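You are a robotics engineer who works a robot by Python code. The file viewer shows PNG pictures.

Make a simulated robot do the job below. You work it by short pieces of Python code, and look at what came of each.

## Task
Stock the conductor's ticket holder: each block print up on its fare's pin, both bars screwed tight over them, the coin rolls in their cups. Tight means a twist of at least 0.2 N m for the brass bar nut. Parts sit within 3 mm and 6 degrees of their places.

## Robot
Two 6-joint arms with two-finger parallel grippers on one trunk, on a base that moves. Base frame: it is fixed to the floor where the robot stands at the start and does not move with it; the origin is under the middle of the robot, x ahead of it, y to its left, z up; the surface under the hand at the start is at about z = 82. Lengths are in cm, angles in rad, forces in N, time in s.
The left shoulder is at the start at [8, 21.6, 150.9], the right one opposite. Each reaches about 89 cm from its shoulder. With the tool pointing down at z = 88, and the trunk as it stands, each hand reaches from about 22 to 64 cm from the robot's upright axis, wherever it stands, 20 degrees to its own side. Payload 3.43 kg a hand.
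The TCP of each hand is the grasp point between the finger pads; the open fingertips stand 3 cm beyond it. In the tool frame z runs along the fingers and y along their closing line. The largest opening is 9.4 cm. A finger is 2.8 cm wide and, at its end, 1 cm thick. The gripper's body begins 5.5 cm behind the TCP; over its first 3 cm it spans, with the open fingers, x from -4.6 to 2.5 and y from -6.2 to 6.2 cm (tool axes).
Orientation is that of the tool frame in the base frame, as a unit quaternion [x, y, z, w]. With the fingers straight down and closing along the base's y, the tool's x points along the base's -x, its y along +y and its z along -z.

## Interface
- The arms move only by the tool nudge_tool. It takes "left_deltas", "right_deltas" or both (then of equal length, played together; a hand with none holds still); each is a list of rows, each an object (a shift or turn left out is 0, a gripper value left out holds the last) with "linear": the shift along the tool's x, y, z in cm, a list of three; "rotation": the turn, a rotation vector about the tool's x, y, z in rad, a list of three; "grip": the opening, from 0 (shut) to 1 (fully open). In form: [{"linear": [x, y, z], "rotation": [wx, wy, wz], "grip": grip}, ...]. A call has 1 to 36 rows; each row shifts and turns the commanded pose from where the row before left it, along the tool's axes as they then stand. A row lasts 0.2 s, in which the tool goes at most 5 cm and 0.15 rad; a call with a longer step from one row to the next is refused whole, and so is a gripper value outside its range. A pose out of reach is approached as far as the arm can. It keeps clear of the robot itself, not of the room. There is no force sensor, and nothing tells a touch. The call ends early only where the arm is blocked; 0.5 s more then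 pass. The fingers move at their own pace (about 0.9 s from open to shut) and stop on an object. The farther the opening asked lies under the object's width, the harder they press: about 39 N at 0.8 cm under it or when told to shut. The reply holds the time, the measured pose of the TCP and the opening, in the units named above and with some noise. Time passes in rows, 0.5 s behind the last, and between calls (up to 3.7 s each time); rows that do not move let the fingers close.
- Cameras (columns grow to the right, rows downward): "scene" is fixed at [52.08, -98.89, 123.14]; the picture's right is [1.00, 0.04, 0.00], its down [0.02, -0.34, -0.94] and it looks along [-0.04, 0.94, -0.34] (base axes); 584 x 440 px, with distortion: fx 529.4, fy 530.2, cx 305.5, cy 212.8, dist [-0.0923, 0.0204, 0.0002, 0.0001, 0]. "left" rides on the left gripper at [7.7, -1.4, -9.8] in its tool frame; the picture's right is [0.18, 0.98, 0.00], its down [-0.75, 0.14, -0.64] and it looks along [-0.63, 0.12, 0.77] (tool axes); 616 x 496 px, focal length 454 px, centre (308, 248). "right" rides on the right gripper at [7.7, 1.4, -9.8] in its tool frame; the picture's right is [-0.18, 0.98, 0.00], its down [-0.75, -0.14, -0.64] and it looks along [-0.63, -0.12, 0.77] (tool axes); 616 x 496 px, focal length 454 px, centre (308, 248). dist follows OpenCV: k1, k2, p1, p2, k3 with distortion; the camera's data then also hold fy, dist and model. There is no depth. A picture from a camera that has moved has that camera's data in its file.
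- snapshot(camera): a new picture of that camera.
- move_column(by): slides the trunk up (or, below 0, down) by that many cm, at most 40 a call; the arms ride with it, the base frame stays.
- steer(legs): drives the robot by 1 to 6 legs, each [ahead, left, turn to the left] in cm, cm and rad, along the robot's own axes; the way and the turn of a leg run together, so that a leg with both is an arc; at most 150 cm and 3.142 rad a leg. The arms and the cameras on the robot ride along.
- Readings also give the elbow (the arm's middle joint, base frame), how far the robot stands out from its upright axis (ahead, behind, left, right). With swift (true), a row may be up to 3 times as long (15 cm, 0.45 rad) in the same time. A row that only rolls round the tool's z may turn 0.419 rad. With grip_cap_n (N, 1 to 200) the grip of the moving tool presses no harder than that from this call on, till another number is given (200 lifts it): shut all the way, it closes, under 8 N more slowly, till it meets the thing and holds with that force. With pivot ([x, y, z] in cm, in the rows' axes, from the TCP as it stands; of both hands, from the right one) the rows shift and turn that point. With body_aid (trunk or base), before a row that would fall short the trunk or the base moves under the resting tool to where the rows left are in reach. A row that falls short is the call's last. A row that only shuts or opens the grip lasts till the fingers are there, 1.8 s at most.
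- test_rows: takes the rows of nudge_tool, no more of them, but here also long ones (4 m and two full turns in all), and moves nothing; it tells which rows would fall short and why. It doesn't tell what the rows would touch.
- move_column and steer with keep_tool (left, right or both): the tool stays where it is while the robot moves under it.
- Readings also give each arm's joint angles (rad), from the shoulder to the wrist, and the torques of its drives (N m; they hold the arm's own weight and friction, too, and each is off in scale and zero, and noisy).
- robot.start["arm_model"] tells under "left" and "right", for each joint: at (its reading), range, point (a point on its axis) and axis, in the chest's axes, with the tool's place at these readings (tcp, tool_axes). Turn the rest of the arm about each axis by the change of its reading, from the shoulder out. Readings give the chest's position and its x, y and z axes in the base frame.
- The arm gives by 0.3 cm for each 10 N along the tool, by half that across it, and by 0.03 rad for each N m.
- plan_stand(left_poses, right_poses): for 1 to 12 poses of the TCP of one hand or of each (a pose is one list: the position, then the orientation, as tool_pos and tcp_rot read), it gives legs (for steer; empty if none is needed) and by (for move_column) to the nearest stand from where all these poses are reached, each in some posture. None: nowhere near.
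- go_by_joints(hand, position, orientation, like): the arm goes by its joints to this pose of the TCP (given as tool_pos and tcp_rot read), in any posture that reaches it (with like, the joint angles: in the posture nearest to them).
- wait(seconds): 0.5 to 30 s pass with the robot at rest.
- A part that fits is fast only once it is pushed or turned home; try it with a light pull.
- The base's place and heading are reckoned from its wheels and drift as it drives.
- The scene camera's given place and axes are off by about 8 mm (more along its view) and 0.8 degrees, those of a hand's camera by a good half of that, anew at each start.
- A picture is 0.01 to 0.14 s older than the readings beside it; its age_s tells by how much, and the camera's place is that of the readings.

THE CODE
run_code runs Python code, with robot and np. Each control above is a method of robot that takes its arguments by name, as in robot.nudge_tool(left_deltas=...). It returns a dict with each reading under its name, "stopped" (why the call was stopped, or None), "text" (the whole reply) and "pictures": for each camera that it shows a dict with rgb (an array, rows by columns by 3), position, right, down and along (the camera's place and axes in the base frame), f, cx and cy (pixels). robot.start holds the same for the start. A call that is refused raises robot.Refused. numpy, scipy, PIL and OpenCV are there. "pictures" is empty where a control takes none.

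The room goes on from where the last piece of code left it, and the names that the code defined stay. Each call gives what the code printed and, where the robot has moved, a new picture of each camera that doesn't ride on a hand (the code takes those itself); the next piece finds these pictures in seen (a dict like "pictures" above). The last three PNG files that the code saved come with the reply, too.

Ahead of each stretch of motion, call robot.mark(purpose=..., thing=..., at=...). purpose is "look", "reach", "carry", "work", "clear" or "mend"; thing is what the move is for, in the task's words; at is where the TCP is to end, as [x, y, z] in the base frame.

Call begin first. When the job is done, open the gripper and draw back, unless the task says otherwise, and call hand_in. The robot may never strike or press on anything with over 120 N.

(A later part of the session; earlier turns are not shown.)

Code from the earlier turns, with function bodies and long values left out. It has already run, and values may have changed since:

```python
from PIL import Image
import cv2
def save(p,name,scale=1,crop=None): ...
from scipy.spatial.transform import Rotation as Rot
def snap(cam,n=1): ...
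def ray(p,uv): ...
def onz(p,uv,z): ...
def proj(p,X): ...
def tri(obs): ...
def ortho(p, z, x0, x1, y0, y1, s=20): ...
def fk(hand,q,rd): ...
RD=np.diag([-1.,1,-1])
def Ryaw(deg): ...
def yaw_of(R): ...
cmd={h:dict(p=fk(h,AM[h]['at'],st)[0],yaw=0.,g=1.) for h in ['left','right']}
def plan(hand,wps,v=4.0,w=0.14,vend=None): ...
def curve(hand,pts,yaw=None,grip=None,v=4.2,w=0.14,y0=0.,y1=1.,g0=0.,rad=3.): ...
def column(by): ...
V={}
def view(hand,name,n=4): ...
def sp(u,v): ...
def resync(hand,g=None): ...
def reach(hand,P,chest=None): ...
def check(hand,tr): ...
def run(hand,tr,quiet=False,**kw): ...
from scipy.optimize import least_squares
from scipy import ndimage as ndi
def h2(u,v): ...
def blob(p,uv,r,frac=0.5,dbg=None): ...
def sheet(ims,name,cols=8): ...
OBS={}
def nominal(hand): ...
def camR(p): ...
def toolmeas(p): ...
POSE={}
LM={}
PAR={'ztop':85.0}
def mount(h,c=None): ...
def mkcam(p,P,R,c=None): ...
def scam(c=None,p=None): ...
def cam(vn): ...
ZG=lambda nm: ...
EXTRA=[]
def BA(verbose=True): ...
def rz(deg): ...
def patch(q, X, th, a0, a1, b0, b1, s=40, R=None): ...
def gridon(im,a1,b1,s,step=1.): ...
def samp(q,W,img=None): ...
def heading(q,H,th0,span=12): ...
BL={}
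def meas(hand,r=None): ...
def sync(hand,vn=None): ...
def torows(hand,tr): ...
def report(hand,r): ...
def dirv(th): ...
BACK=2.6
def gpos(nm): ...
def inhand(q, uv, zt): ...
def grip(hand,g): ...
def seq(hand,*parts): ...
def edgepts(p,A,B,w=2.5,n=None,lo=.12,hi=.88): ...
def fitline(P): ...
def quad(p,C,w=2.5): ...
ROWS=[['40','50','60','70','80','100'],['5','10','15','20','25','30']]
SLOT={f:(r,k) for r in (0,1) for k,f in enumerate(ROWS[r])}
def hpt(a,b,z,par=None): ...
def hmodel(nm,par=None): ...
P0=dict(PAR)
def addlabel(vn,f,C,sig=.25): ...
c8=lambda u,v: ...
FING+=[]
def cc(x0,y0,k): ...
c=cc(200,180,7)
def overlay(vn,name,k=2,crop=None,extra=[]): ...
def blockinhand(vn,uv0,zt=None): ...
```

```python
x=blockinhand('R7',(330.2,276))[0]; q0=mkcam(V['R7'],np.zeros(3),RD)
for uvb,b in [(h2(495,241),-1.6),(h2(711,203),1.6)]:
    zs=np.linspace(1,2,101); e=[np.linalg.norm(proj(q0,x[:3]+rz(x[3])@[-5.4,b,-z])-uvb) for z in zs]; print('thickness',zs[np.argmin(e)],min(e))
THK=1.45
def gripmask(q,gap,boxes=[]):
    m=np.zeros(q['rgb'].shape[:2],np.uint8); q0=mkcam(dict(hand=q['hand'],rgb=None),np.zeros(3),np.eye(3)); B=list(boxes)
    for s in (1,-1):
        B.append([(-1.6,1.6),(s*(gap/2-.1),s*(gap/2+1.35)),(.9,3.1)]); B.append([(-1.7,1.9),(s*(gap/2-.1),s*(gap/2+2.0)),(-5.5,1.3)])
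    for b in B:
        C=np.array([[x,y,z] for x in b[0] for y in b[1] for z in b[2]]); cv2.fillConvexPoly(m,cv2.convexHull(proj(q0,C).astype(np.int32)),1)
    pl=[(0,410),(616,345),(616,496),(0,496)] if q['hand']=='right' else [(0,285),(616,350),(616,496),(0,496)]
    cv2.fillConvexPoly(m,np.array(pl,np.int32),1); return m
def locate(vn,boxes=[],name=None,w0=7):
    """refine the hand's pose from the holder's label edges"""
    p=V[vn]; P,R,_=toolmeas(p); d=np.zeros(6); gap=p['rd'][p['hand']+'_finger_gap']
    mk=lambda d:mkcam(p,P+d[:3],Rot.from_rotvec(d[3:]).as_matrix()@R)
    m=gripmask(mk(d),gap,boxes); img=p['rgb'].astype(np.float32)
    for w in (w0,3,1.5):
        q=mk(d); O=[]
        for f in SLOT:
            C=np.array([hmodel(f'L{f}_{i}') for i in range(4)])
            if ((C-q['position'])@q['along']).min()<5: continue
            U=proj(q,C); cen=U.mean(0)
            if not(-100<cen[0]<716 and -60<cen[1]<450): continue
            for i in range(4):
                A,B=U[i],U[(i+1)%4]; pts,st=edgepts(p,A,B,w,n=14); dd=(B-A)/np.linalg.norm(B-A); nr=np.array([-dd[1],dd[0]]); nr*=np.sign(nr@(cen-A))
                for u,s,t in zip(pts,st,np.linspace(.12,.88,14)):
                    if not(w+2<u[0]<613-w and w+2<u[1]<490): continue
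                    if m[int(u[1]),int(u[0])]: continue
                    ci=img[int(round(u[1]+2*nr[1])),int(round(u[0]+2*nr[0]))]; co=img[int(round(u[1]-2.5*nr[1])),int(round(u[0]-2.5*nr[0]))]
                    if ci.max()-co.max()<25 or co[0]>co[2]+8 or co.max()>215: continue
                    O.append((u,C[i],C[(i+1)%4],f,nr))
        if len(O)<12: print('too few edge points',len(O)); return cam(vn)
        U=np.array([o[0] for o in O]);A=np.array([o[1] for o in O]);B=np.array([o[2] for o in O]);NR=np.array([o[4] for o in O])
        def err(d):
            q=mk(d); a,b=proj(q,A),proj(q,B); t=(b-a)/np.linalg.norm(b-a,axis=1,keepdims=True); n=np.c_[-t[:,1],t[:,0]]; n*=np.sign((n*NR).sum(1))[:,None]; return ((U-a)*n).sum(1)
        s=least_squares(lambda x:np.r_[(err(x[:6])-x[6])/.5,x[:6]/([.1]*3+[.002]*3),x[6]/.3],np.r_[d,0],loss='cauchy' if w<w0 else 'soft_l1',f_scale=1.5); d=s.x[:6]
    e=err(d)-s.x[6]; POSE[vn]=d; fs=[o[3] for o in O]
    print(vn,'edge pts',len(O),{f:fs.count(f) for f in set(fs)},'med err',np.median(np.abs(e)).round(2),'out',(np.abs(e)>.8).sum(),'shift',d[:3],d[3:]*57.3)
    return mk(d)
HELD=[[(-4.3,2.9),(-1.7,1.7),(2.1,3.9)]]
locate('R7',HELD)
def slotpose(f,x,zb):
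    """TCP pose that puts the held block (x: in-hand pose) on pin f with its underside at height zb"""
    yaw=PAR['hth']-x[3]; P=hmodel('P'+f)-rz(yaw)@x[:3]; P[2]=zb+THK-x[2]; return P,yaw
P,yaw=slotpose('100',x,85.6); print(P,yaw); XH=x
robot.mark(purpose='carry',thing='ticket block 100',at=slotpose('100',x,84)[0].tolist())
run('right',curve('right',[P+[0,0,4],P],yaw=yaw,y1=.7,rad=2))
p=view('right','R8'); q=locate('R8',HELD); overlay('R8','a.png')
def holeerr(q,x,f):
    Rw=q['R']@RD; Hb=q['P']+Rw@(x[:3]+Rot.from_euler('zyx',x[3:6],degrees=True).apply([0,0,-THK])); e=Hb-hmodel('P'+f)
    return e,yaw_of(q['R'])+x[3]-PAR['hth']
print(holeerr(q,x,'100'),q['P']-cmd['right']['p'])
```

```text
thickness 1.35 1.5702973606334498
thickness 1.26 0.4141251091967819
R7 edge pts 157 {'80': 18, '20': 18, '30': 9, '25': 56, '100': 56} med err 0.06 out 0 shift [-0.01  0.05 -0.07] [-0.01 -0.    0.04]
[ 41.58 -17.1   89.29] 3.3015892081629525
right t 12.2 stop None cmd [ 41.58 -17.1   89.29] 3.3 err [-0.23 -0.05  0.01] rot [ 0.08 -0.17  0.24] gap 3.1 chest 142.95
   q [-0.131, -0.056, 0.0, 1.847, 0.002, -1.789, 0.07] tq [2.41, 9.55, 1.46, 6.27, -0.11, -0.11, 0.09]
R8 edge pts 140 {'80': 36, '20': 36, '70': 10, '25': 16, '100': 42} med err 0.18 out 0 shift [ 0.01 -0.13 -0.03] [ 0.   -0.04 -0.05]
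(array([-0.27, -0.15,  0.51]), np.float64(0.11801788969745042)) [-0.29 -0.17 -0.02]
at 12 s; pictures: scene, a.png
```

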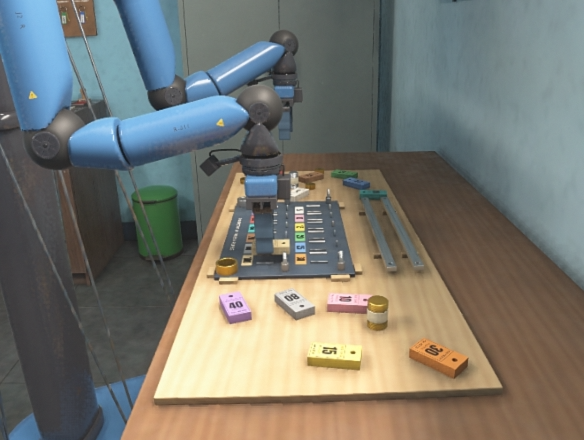

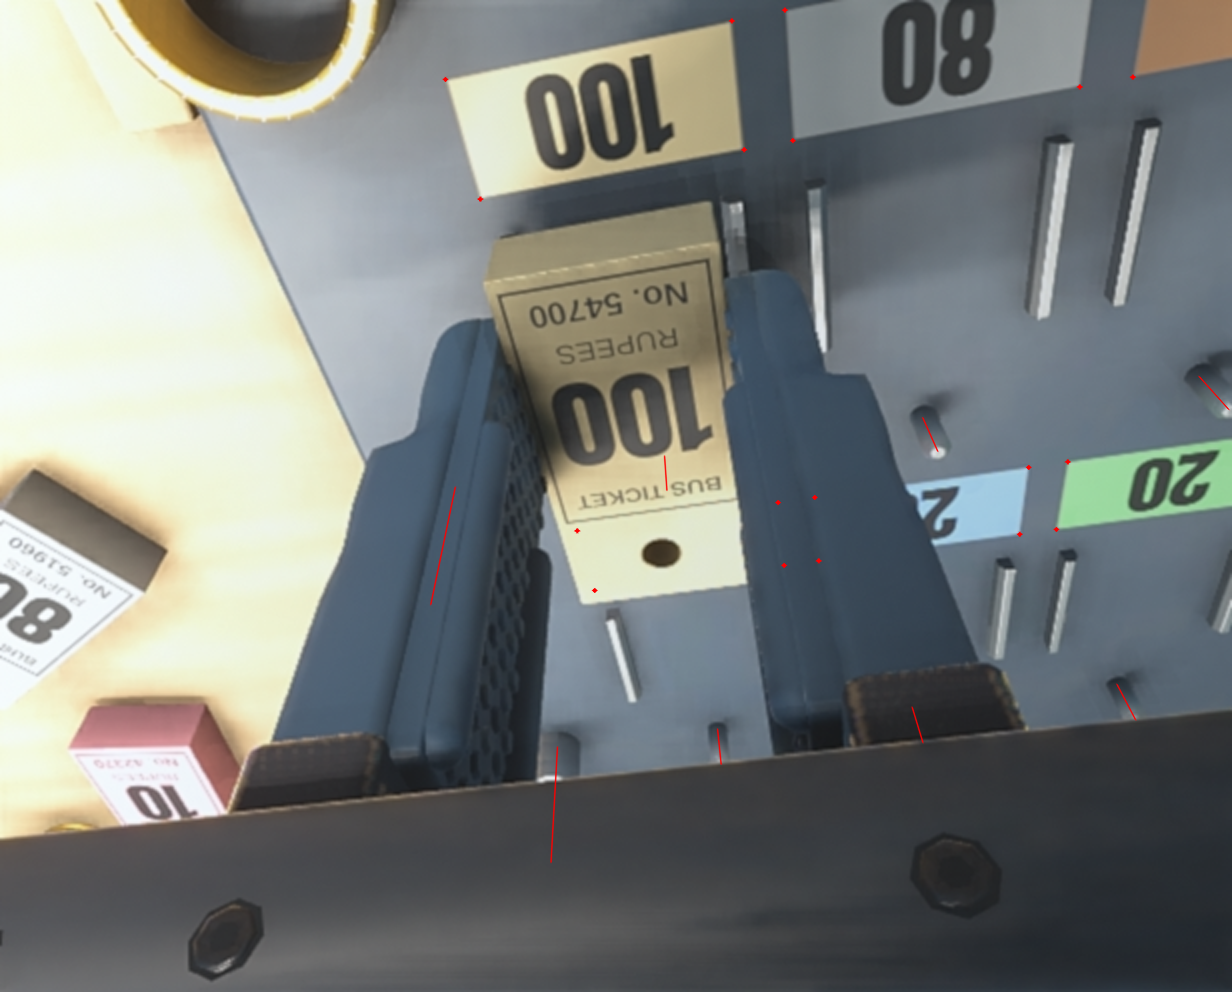

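```python
THK=1.4
def corner(p,A,C,B,la=.75):
    # corner C from the two edges C-A and C-B
    ls=[fitline(edgepts(p,C,E,1.8,lo=2.5/np.linalg.norm(E-C),hi=la)[0])[0] for E in (A,B)]; x=np.cross(*ls); return x[:2]/x[2]
def addcorners(vn,lst,sig=.25):
    q=cam(vn)
    for f,i in lst:
        U=proj(q,[hmodel(f'L{f}_{j%4}') for j in (i-1,i,i+1)]); A,B=[U[1]+(E-U[1])/np.linalg.norm(E-U[1])*min(26,np.linalg.norm(E-U[1])) for E in (U[0],U[2])]
        c=corner(V[vn],A,U[1],B); print(f,i,c-U[1],end='; '); OBS[vn,f'L{f}_{i}']=(c,sig); LM.setdefault(f'L{f}_{i}',hmodel(f'L{f}_{i}'))
addcorners('R8',[('100',0),('100',1),('100',2),('100',3),('80',0),('80',2),('80',3),('70',3),('25',1),('25',2),('20',0),('20',3)])
OBS['R8','P80']=(h2(938,454),.7); OBS['R8','Q80']=(h2(924,417),.8)
EXTRA.append(lambda X,par:[(par['pitch']-5)/.01])
BA()
x=blockinhand('R8',(330.2,276))[0]; print(x); q=cam('R8'); e,ey=holeerr(q,x,'100'); print(e,ey)
c=cmd['right']; T=c['p']-[e[0],e[1],e[2]-0.2]
run('right',plan('right',[(T,c['yaw']-ey,None,.4)]))
p=view('right','R9'); q=locate('R9',HELD); print(holeerr(q,x,'100'),q['P']-cmd['right']['p'])
```

```text
100 0 [0.67 0.46]; 100 1 [-0.52  0.51]; 100 2 [-0.67 -0.26]; 100 3 [ 0.16 -0.48]; 80 0 [0.53 0.9 ]; 80 2 [-0.09 -0.42]; 80 3 [ 0.42 -0.54]; 70 3 [ 0.35 -0.44]; 25 1 [-0.14  0.13]; 25 2 [-0.22  0.01]; 20 0 [0.04 0.13]; 20 3 [ 0.09 -0.03]; L0 6 rms 0.05 pose (array([-0.01,  0.01,  0.02]), array([ 0.  , -0.01,  0.01])) []
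L1 5 rms 0.02 pose (array([-0.  , -0.02, -0.  ]), array([-0.  ,  0.01, -0.01])) []
R0 3 rms 0.09 pose (array([ 0.02, -0.02,  0.01]), array([-0.02, -0.01,  0.  ])) []
R1 3 rms 0.17 pose (array([0.04, 0.01, 0.02]), array([ 0.  , -0.03,  0.  ])) []
R2 25 rms 0.24 pose (array([-0.03, -0.06,  0.01]), array([ 0.02,  0.05, -0.03])) []
R3 10 rms 0.11 pose (array([0.01, 0.02, 0.04]), array([-0.04, -0.04,  0.03])) []
R4 2 rms 0.07 pose (array([ 0.01,  0.05, -0.02]), array([ 0.03,  0.02, -0.02])) []
R7 23 rms 0.29 pose (array([-0.02,  0.08, -0.07]), array([0.01, 0.  , 0.05])) []
R8 14 rms 0.26 pose (array([-0.  , -0.07, -0.01]), array([-0.03,  0.03, -0.02])) []
S0 27 rms 0.24 pose None []
right [-0.11 -0.21  0.82] [-0.14 -0.02 -0.09] 0.0021 +- [0.07 0.03 0.08] [0.1  0.09 0.07]
left [ 0.81 -0.19 -0.38] [-0.3  -0.16  0.21] -0.0025 +- [0.09 0.12 0.11] [0.28 0.39 0.16]
scene [ 0.12 -0.71 -0.47] [ 0.05 -0.16  0.96] -0.0 +- [0.18 0.18 0.21] [0.09 0.11 0.14]
[1.39 0.12] {'alab': np.float64(-6.637), 'bs': np.float64(16.793), 'drow': np.float64(9.204), 'hth': np.float64(3.622), 'hx': np.float64(43.876), 'hy': np.float64(-4.386), 'la': np.float64(1.833), 'lb': np.float64(4.233), 'pitch': np.float64(5.0), 'zpin': np.float64(85.059), 'zpl': np.float64(83.977), 'zstud': np.float64(87.223), 'ztop': np.float64(84.531)} cost 31.4 372
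[ 3.09  0.01 -2.25  0.3  -0.02  0.28]
[-0.3  -0.14  0.59] 0.12474049573710877
right t 12.8 stop None cmd [ 41.87 -16.96  88.9 ] 3.18 err [-0.25  0.01 -0.04] rot [ 0.13 -0.11  0.42] gap 3.1 chest 142.95
   q [-0.136, -0.045, 0.0, 1.822, 0.002, -1.775, 0.075] tq [2.09, 9.48, 1.73, 6.4, -0.09, -0.01, 0.14]
R9 edge pts 147 {'80': 33, '20': 35, '70': 7, '25': 16, '100': 56} med err 0.13 out 0 shift [ 0.04 -0.07  0.02] [-0.02 -0.02 -0.05]
(array([0.08, 0.09, 0.11]), np.float64(0.18756671894477828)) [-0.21 -0.02 -0.08]
at 13 s; pictures: scene
```

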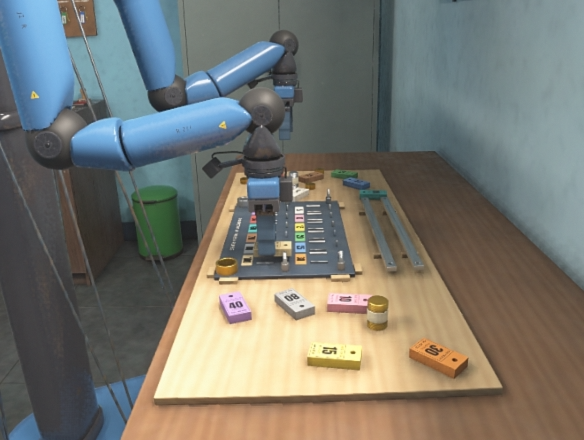

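```python
e,ey=holeerr(q,x,'100'); c=cmd['right']; T=c['p']-[.7*e[0],.7*e[1],0]; dz=e[2]+PAR['zpin']-PAR['zpl']-0.02
run('right',plan('right',[(T-[0,0,.15],None,None,.4),(T-[0,0,dz],None,None,.4)]))
p=view('right','R10'); q=locate('R10',HELD); x2=blockinhand('R10',(330.2,276))[0]; print(x2,holeerr(q,x2,'100'),q['P']-cmd['right']['p'])
overlay('R10','a.png')
```

```text
right t 13.9 stop None cmd [ 41.81 -17.02  87.73] 3.18 err [-0.37 -0.07 -0.01] rot [ 0.14 -0.17  0.42] gap 3.1 chest 142.95
   q [-0.131, -0.052, 0.0, 1.794, 0.002, -1.738, 0.07] tq [2.59, 9.21, 2.07, 6.56, -0.14, -0.03, 0.08]
R10 edge pts 151 {'80': 39, '20': 30, '70': 8, '25': 16, '30': 16, '100': 42} med err 0.14 out 0 shift [ 0.05 -0.06 -0.03] [ 0.02  0.06 -0.03]
[ 3.09 -0.   -2.25  0.16 -0.13  0.25] (array([-0.07, -0.09, -1.02]), np.float64(0.06827067282139776)) [-0.31 -0.13 -0.04]
at 14 s; pictures: scene, a.png
```

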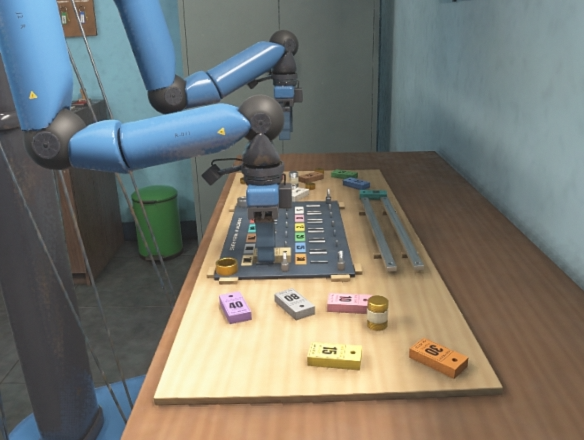

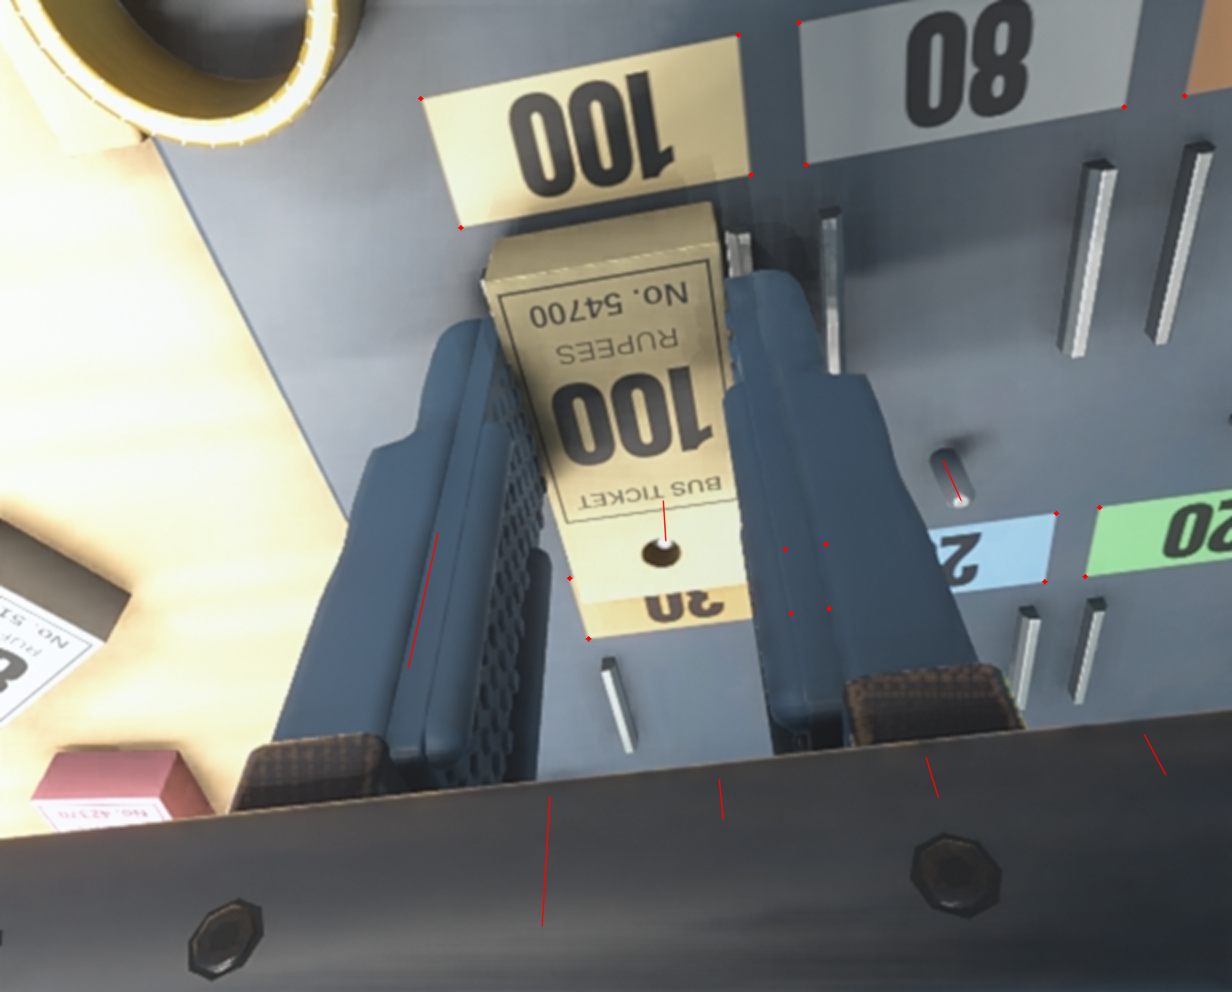

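```python
GOPEN=0.49; ZT=93.5; ZGRASP=86.8
def rebase(hand,vn=None,k=.7):
    """take most of the standing offset into the believed command"""
    P=cam(vn)['P'] if vn else meas(hand)[0]; c=cmd[hand]; c['p']=c['p']+k*(P-c['p'])
def release(hand,thing,g=0.45,up=None):
    c=cmd[hand]; robot.mark(purpose='clear',thing=thing,at=(c['p']+[0,0,2]).tolist())
    return run(hand,grip(hand,g),quiet=True)
def topre(hand,nm,zpre=90.5,via=[],zt=None,yaw=None):
    P,t=gpos(nm); t=t if yaw is None else yaw; c=cmd[hand]['p']; zt=zt or ZT
    robot.mark(purpose='reach',thing='ticket block '+nm,at=P.tolist())
    pts=([[c[0],c[1],zt]] if c[2]<zt-.5 else [])+via+[[P[0],P[1],zt],[P[0],P[1],zpre]]
    run(hand,curve(hand,pts,yaw=t,grip=GOPEN,y0=.12 if c[2]<zt-.5 else 0,y1=.97,g0=.2,rad=3))
nv=[10]
def newview(hand,n=3):
    nv[0]+=1; vn=hand[0].upper()+str(nv[0]); view(hand,vn,n); return vn
def findblock(vn,nm,name=None):
    q=cam(vn); H,t=BL[nm]; U=proj(q,[H,H+[0,.33,0],H+[.33,0,0]]); r=max(np.linalg.norm(U[1]-U[0]),np.linalg.norm(U[2]-U[0])); dbg=[]
    uv,wh=blob(V[vn],U[0],r*1.15,dbg=dbg); uv,wh=blob(V[vn],uv,r); H2=onz(q,uv,PAR['ztop']); t2,s=heading(q,H2,t,8)
    print(nm,'hole',H2,'moved',H2-H,'heading',round(t2,1),round(t2-t,1),'score',round(float(s),3),'size',np.round(wh,1),round(2*r,1))
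    return H2,t2,s,uv
rebase('right','R10')
release('right','ticket block 100')
topre('right','80')
vn=newview('right'); save(V[vn],'a.png',1.5); H,t,s,uv=findblock(vn,'80')
```

```text
right t 17.2 stop None cmd [ 46.84 -31.49  90.5 ] -57.2 err [ 0.07 -0.04 -0.09] rot [-0.14  0.11  0.36] gap 4.58 chest 142.95
   q [0.25, 0.133, 0.0, 1.663, -0.002, -1.798, 0.742] tq [1.43, 12.27, 1.64, 6.9, -0.22, -0.05, 0.11]
80 hole [ 48.29 -33.68  84.53] moved [ 0.05 -0.    0.03] heading -56.3 0.9 score 0.144 size [13.7 16.7] 16.2
at 17 s; pictures: scene, a.png
```

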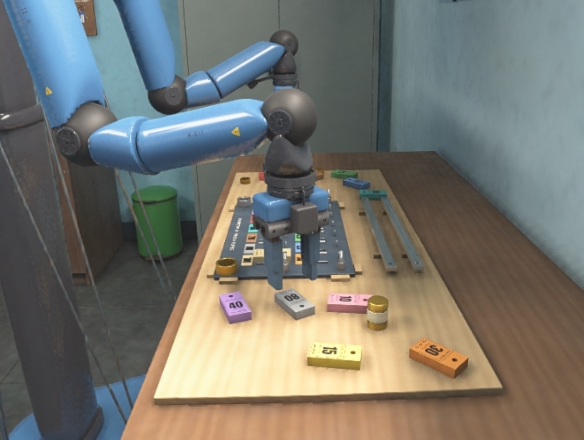

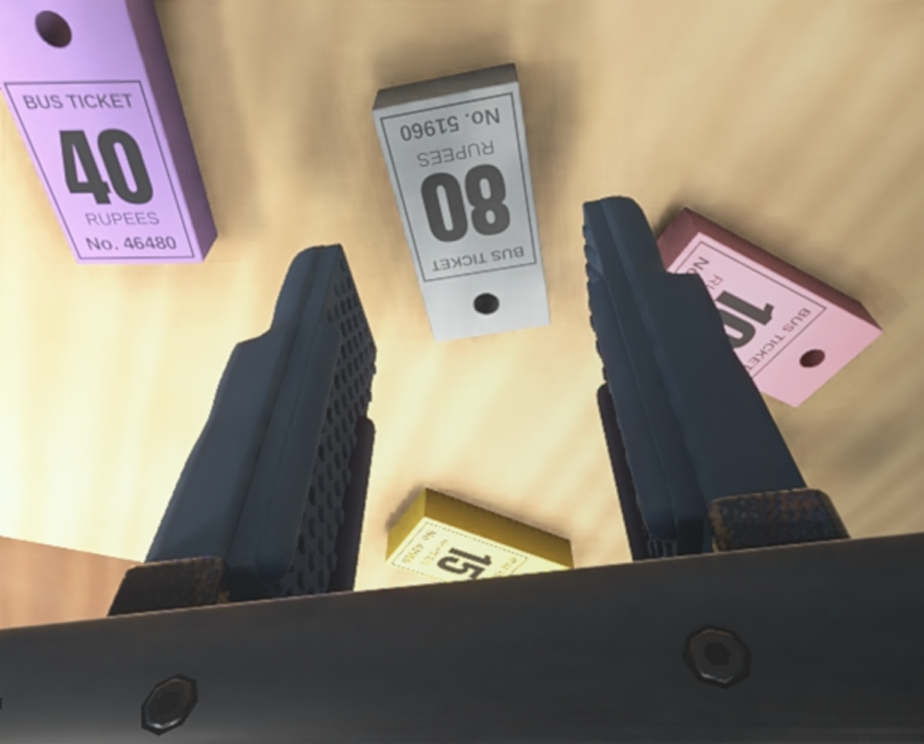

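```python
OBS[vn,'h80']=(uv,.25); q=cam(vn)
for nm,r in [('h10',8),('h40',13)]: OBS[vn,nm]=(blob(V[vn],proj(q,LM[nm]),r)[0],.3)
BA(False); BL['80']=(H,t)
XB={}
def pick(hand,nm):
    P,t=gpos(nm); robot.mark(purpose='reach',thing='ticket block '+nm,at=P.tolist())
    rebase(hand,k=.5); run(hand,curve(hand,[P+[0,0,1.5],P],yaw=t,y1=.6,v=3),quiet=True)
    vn=newview(hand,2); H,t2,s,uv=findblock(vn,nm); q=cam(vn); x=rz(-yaw_of(q['R']))@(H-q['P']); dy=(t2-yaw_of(q['R'])+180)%360-180
    print('in hand',x,round(dy,1)); save(V[vn],'g.png',1)
    if not(abs(x[0]-BACK)<.6 and abs(x[1])<.45 and abs(dy)<5 and s>.02): raise RuntimeError('block not in place')
    r=run(hand,grip(hand,0.25),quiet=True); print('gap',r[hand+'_finger_gap'])
    if not 2.9<r[hand+'_finger_gap']<3.3: raise RuntimeError('grip')
    vn=newview(hand,2); q0=mkcam(V[vn],np.zeros(3),RD); xb,n,rms,_,uv=blockinhand(vn,proj(q0,[x[0],0,x[2]]),x[2]); print('held',xb,n,round(rms,3)); XB[hand]=(xb,uv)
def carry(hand,f,via=[],zt=None,hov=.4):
    xb,uv=XB[hand]; P,yaw=slotpose(f,xb,PAR['zpin']+hov); c=cmd[hand]['p']; zt=zt or ZT
    robot.mark(purpose='carry',thing='ticket block '+f,at=slotpose(f,xb,PAR['zpl'])[0].tolist())
    rebase(hand,k=.5)
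    run(hand,curve(hand,([[c[0],c[1],zt]] if c[2]<zt-.5 else [])+via+[[P[0],P[1],zt],P],yaw=yaw,y0=.1,y1=.88,rad=2.5))
    return hover(hand,f)
def hover(hand,f):
    vn=newview(hand); q=locate(vn,HELD); xb,n,rms,_,uv=blockinhand(vn,XB[hand][1],XB[hand][0][2]); XB[hand]=(xb,uv)
    e,ey=holeerr(q,xb,f); print('held',xb,n,'hole-pin',e,round(ey,2)); overlay(vn,'h.png',2); return e,ey
def insert(hand,f,e,ey,k=.8):
    c=cmd[hand]; T=c['p']-[k*e[0],k*e[1],0]; dz=e[2]+PAR['zpin']-PAR['zpl']-0.02; yw=c['yaw']-(ey if abs(ey)>.5 else 0)
    run(hand,plan(hand,[(T-[0,0,max(0,e[2]-.2)],yw,None,.5),(T-[0,0,e[2]+.15],None,None,.35),(T-[0,0,dz],None,None,.5)]),quiet=True)
    x0=XB[hand][0]; e2,ey2=hover(hand,f); ok=abs(e2[2]+PAR['zpin']-PAR['zpl'])<.2 and np.hypot(*e2[:2])<.22 and np.abs(XB[hand][0][4:]-x0[4:]).max()<2
    print('SEATED' if ok else 'NOT SEATED'); return ok
pick('right','80')
e,ey=carry('right','80')
```

```text
right [-0.13 -0.21  0.85] [-0.15 -0.02 -0.08] 0.002 +- [0.06 0.02 0.07] [0.09 0.09 0.07]
left [ 0.79 -0.19 -0.36] [-0.31 -0.16  0.2 ] -0.0025 +- [0.09 0.12 0.1 ] [0.28 0.39 0.16]
scene [ 0.14 -0.7  -0.49] [ 0.05 -0.16  0.96] -0.0 +- [0.18 0.18 0.2 ] [0.09 0.11 0.14]
[1.39 0.11] {'alab': np.float64(-6.637), 'bs': np.float64(16.791), 'drow': np.float64(9.204), 'hth': np.float64(3.62), 'hx': np.float64(43.892), 'hy': np.float64(-4.375), 'la': np.float64(1.833), 'lb': np.float64(4.232), 'pitch': np.float64(4.999), 'zpin': np.float64(85.048), 'zpl': np.float64(83.966), 'zstud': np.float64(87.211), 'ztop': np.float64(84.516)} cost 32.0 378
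80 hole [ 48.34 -33.73  84.52] moved [ 0.04 -0.05 -0.01] heading -56.3 -0.0 score 0.144 size [14.4 19.8] 18.7
in hand [ 2.62 -0.09 -2.47] -0.0
gap 3.08
held [ 2.55  0.01 -2.4   0.27 -0.11  0.07] 52 0.003
right t 22.2 stop None cmd [ 41.82 -12.01  89.25] 3.35 err [-0.2  -0.07 -0.09] rot [-0.31  0.01  0.03] gap 3.08 chest 142.95
   q [-0.279, -0.017, 0.0, 1.799, -0.005, -1.784, 0.218] tq [2.63, 9.28, 1.75, 7.29, -0.21, -0.05, 0.14]
R14 edge pts 183 {'80': 46, '15': 34, '20': 17, '70': 27, '60': 3, '100': 56} med err 0.11 out 0 shift [ 0.02 -0.04 -0.06] [0.06 0.03 0.05]
held [ 2.56  0.   -2.4   0.2  -0.15  0.  ] 49 hole-pin [-0.2  -0.11  0.22] -0.04
at 22 s; pictures: scene, g.png, h.png
```

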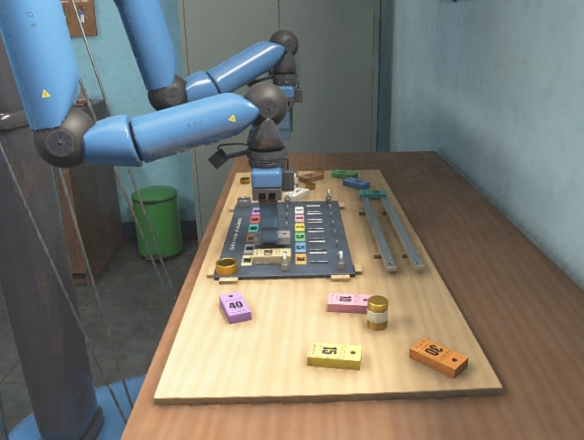

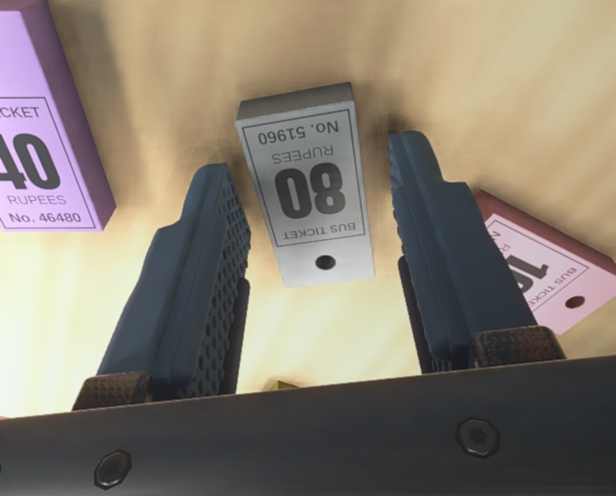

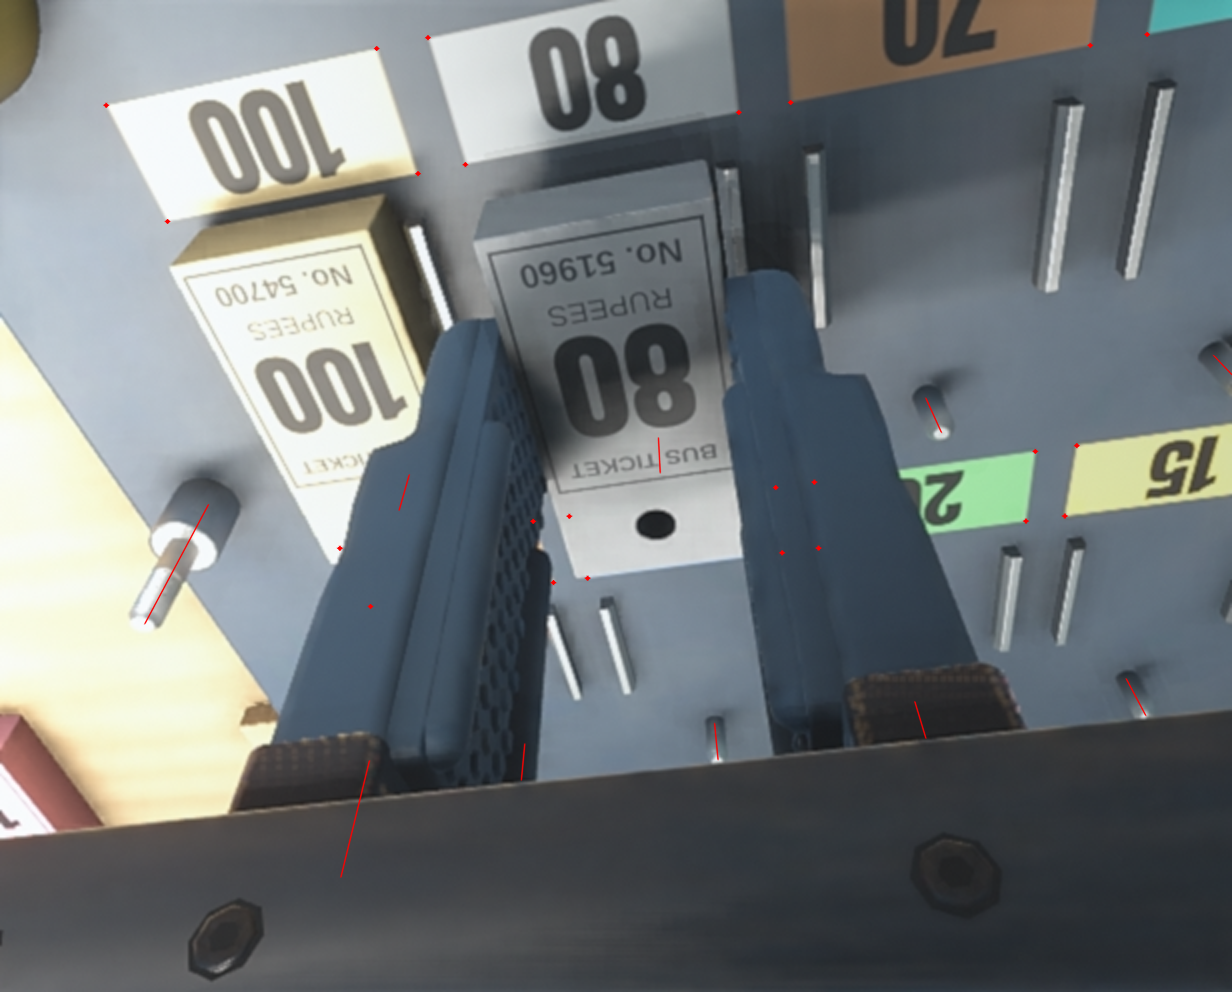

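```python
ZGRASP=86.7
ok=insert('right','80',e,ey)
```

```text
R15 edge pts 177 {'80': 46, '15': 30, '20': 17, '70': 27, '60': 1, '100': 56} med err 0.11 out 0 shift [-0.   -0.06  0.02] [0.06 0.   0.02]
held [ 2.56  0.   -2.41  0.2  -0.21  0.  ] 49 hole-pin [ 0.09  0.04 -0.99] -0.08
SEATED
at 23 s; pictures: scene, h.png
```

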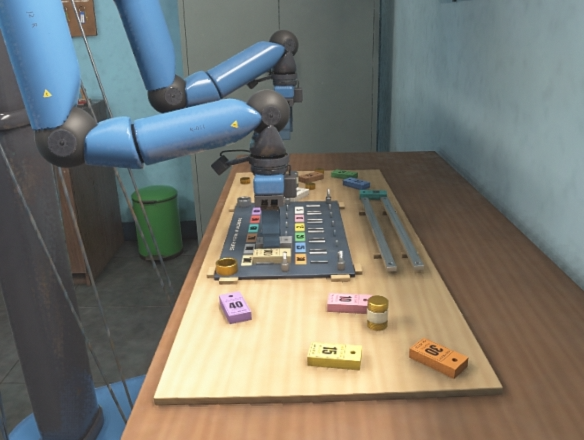

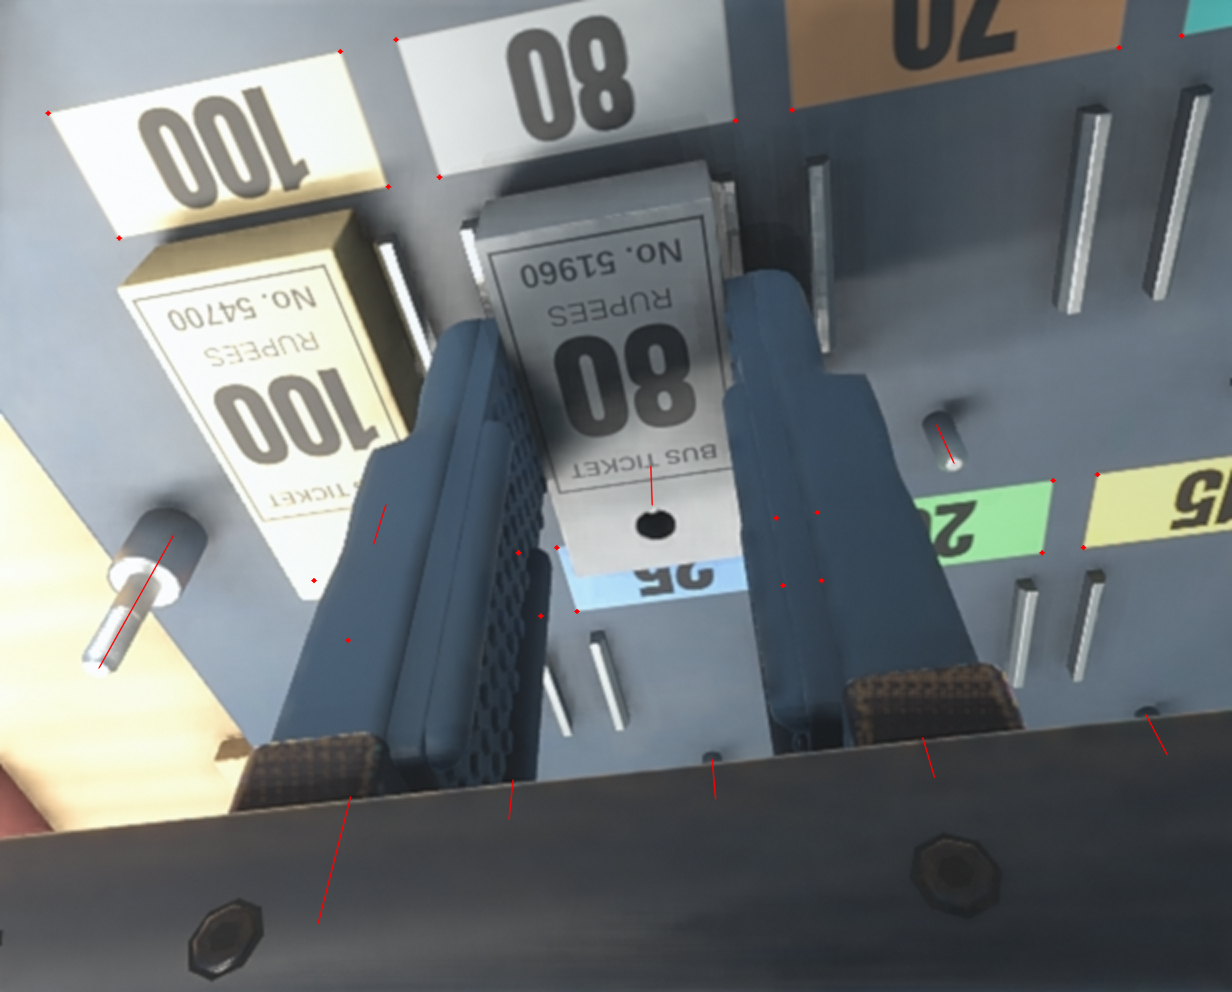

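```python
def kgain(e): return 1-.1/max(np.hypot(*e[:2]),.2)
def fetch(hand,nm,**kw):
    rebase(hand,k=.6); topre(hand,nm,**kw)
    vn=newview(hand); H,t,s,uv=findblock(vn,nm); save(V[vn],'p.png',1)
    if np.linalg.norm((H-BL[nm][0])[:2])>.5 or s<.02: raise RuntimeError('block moved')
    BL[nm]=(H,t); pick(hand,nm)
release('right','ticket block 80')
fetch('right','15')
e,ey=carry('right','15')
```

```text
right t 27.0 stop None cmd [ 52.46 -44.54  90.5 ] -7.1 err [ 0.03 -0.14  0.02] rot [-0.04  0.16  0.47] gap 4.56 chest 142.81
   q [0.48, 0.421, 0.0, 1.26, -0.002, -1.682, -0.365] tq [1.6, 17.34, 1.55, 6.9, -0.21, -0.04, 0.12]
15 hole [ 55.07 -44.85  84.52] moved [0.03 0.01 0.01] heading -7.0 0.1 score 0.132 size [13.6 16.5] 16.6
15 hole [ 55.01 -44.82  84.52] moved [-0.06  0.03  0.  ] heading -6.9 0.1 score 0.142 size [14.8 20. ] 19.7
in hand [ 2.48 -0.1  -2.19] -0.3
gap 3.08
held [ 2.49  0.   -2.29  0.22 -0.14 -0.04] 52 0.004
right t 32.2 stop None cmd [50.43 -1.45 89.14] 3.4 err [-0.14  0.05 -0.29] rot [-0.08  0.11  0.06] gap 3.08 chest 142.81
   q [-0.445, 0.321, 0.0, 1.358, -0.002, -1.682, 0.384] tq [2.04, 17.07, 1.94, 6.65, -0.13, 0.01, 0.1]
R19 edge pts 146 {'20': 56, '15': 42, '5': 2, '10': 25, '25': 21} med err 0.12 out 0 shift [ 0.04 -0.05  0.05] [-0.    0.   -0.02]
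held [ 2.51 -0.   -2.3   0.17 -0.27 -0.01] 52 hole-pin [-0.07  0.01  0.13] -0.03
at 32 s; pictures: scene, p.png, g.png, h.png
```

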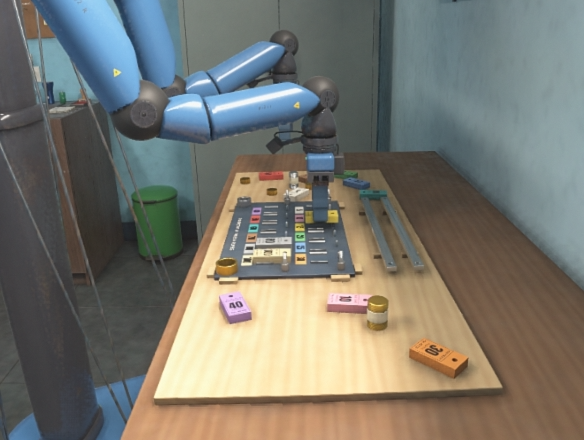

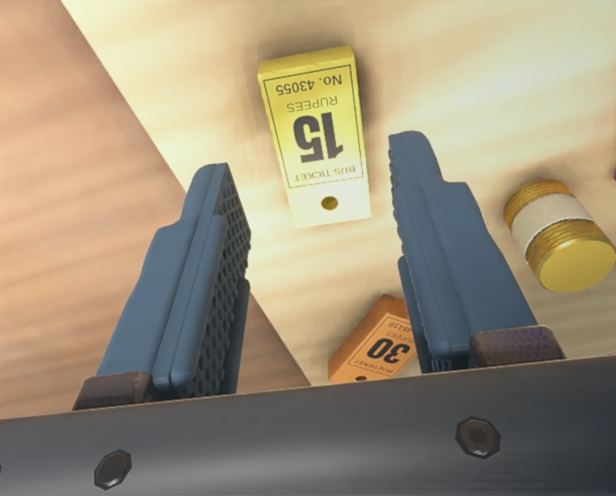

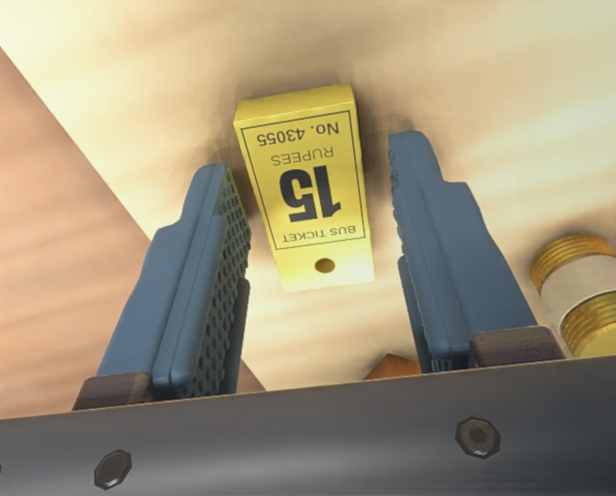

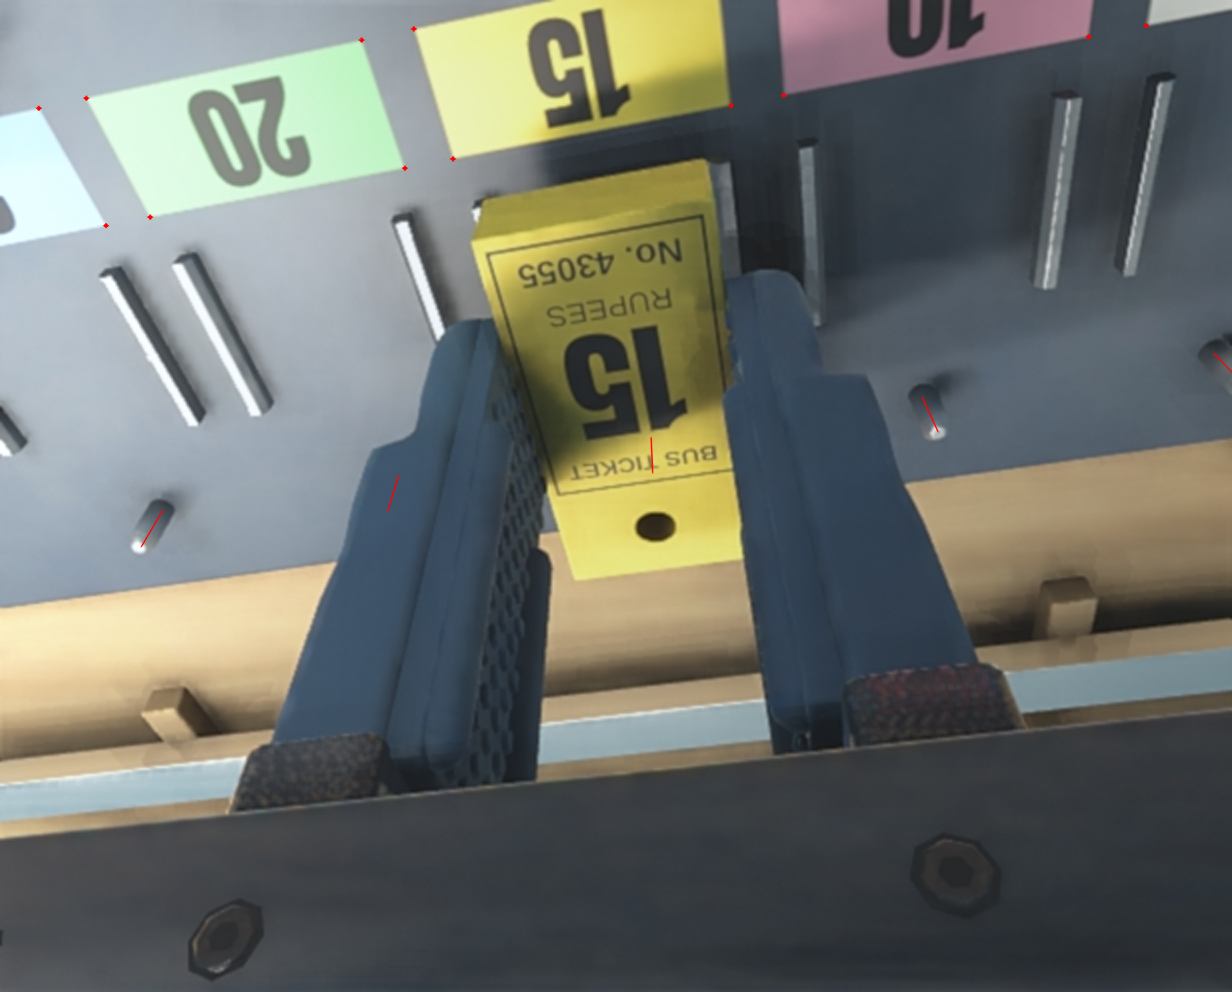

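```python
assert insert('right','15',e,ey,kgain(e))
save(V['R'+str(nv[0])],'s.png',1)
release('right','ticket block 15')
fetch('right','10')
e,ey=carry('right','10',hov=.5)
```

```text
R20 edge pts 155 {'20': 56, '15': 51, '5': 3, '10': 30, '25': 15} med err 0.14 out 0 shift [-0.02 -0.06 -0.  ] [-0.05 -0.01  0.01]
held [ 2.5   0.01 -2.29  0.28 -0.21  0.16] 52 hole-pin [-0.09  0.07 -1.08] 0.09
SEATED
right t 36.7 stop None cmd [ 54.77 -31.58  90.5 ] -5.8 err [0.07 0.07 0.01] rot [-0.25  0.12  0.37] gap 4.6 chest 142.81
   q [0.208, 0.353, 0.0, 1.363, -0.005, -1.717, -0.113] tq [1.83, 16.24, 1.88, 6.47, -0.29, -0.13, 0.22]
10 hole [ 57.34 -31.79  84.52] moved [-0.01  0.05  0.01] heading -5.1 0.7 score 0.144 size [13.8 16.6] 16.6
10 hole [ 57.33 -31.78  84.52] moved [-0.01  0.02  0.  ] heading -5.1 -0.0 score 0.137 size [14.7 20.1] 19.6
in hand [ 2.64  0.02 -2.29] -0.2
gap 3.12
held [ 2.7   0.01 -2.3   0.33 -0.03  0.21] 54 0.004
right t 41.2 stop None cmd [49.91  3.53 89.25] 3.29 err [-0.15  0.38 -0.05] rot [-0.13  0.14  0.23] gap 3.11 chest 142.81
   q [-0.548, 0.38, 0.0, 1.283, -0.002, -1.665, 0.487] tq [2.51, 16.81, 1.61, 6.99, -0.02, -0.04, 0.07]
R24 edge pts 151 {'10': 49, '20': 21, '5': 29, '15': 52} med err 0.13 out 0 shift [ 0.03 -0.09  0.09] [ 0.08 -0.   -0.02]
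held [ 2.71  0.01 -2.31  0.29 -0.1   0.15] 47 hole-pin [-0.15  0.27  0.55] 0.14
at 41 s; pictures: scene, p.png, g.png, h.png
```

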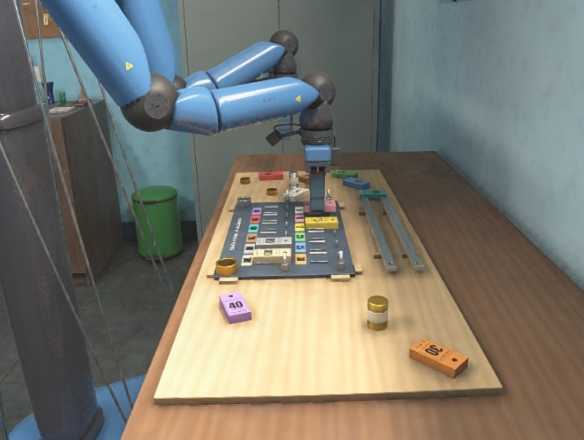

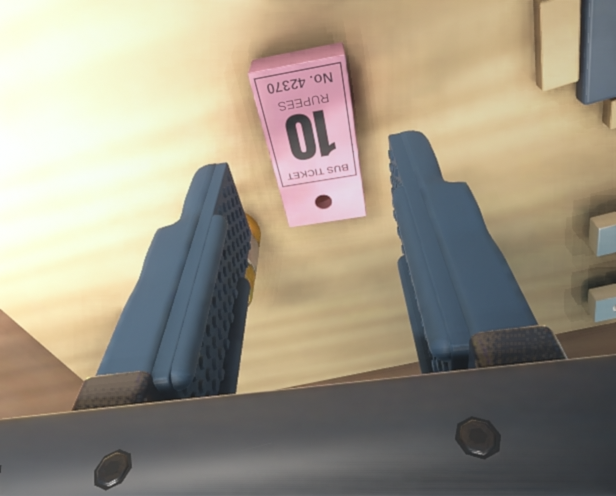

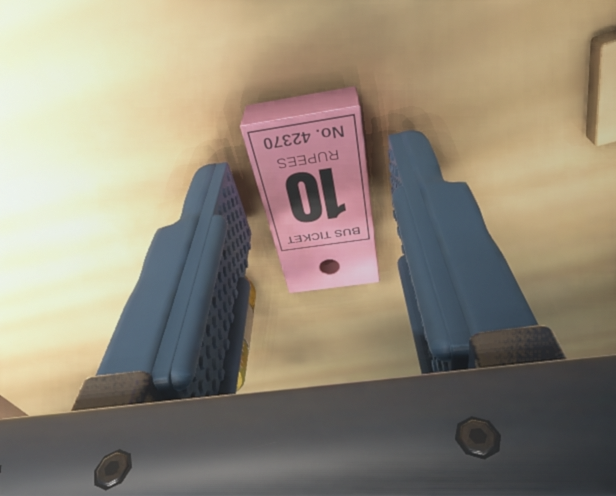

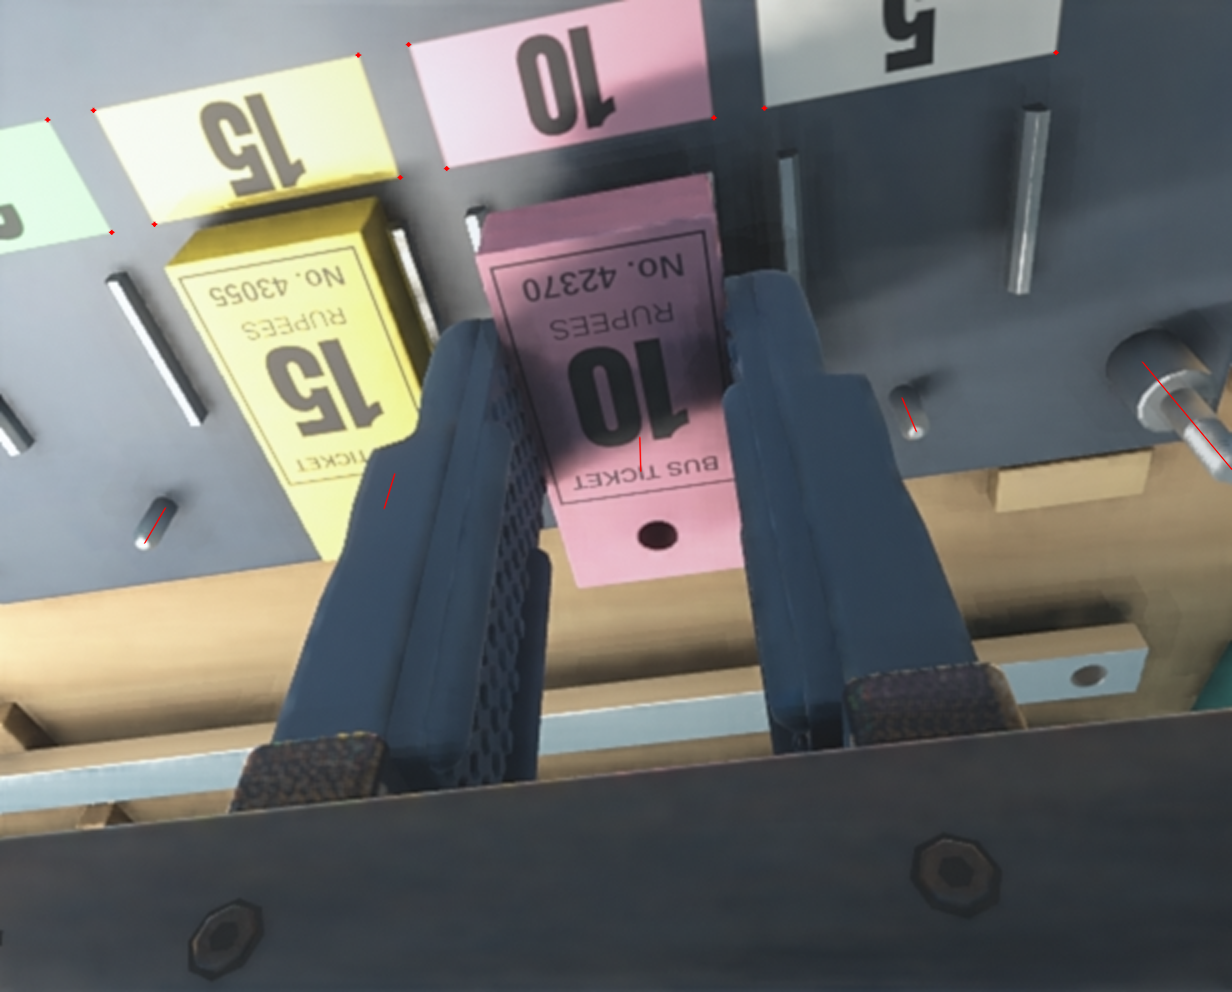

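```python
assert insert('right','10',e,ey,kgain(e))
release('right','ticket block 10')
fetch('right','40')
e,ey=carry('right','40',hov=.5)
```

```text
R25 edge pts 155 {'10': 54, '20': 18, '5': 31, '15': 52} med err 0.13 out 0 shift [ 0.08 -0.08 -0.03] [ 0.08 -0.03 -0.05]
held [ 2.72 -0.   -2.31  0.23 -0.28  0.23] 49 hole-pin [ 0.01 -0.09 -1.04] 0.03
SEATED
right t 47.6 stop None cmd [ 38.64 -33.36  90.5 ] 113.9 err [-0.01  0.07  0.03] rot [-0.29  0.11  0.2 ] gap 4.58 chest 142.87
   q [0.363, -0.072, 0.0, 1.904, -0.005, -1.831, -2.356] tq [1.75, 9.51, 1.52, 5.78, -0.04, -0.03, 0.13]
40 hole [ 37.69 -31.05  84.52] moved [ 0.1  -0.07  0.01] heading 113.8 -0.1 score 0.135 size [13.7 16.6] 16.5
40 hole [ 37.67 -31.11  84.52] moved [-0.02 -0.05  0.  ] heading 113.9 0.1 score 0.113 size [14.1 19.6] 19.3
in hand [ 2.89  0.08 -2.1 ] -0.2
gap 3.07
held [ 3.01  0.03 -2.15  0.64 -0.2   0.03] 52 0.003
right t 54.9 stop None cmd [40.1   7.91 89.1 ] 2.98 err [-0.27  0.04 -0.29] rot [-0.42 -0.    0.3 ] gap 3.07 chest 142.87
   q [-0.75, 0.222, 0.0, 1.496, -0.005, -1.723, 0.693] tq [2.78, 14.02, 1.94, 5.91, -0.04, 0.01, 0.17]
R29 edge pts 179 {'20': 33, '15': 25, '40': 42, '60': 23, '50': 56} med err 0.13 out 0 shift [ 0.04 -0.    0.06] [ 0.19 -0.06  0.01]
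held [ 3.03  0.02 -2.17  0.41 -0.41 -0.18] 49 hole-pin [-0.23  0.04  0.23] 0.03
at 55 s; pictures: scene, p.png, g.png, h.png
```

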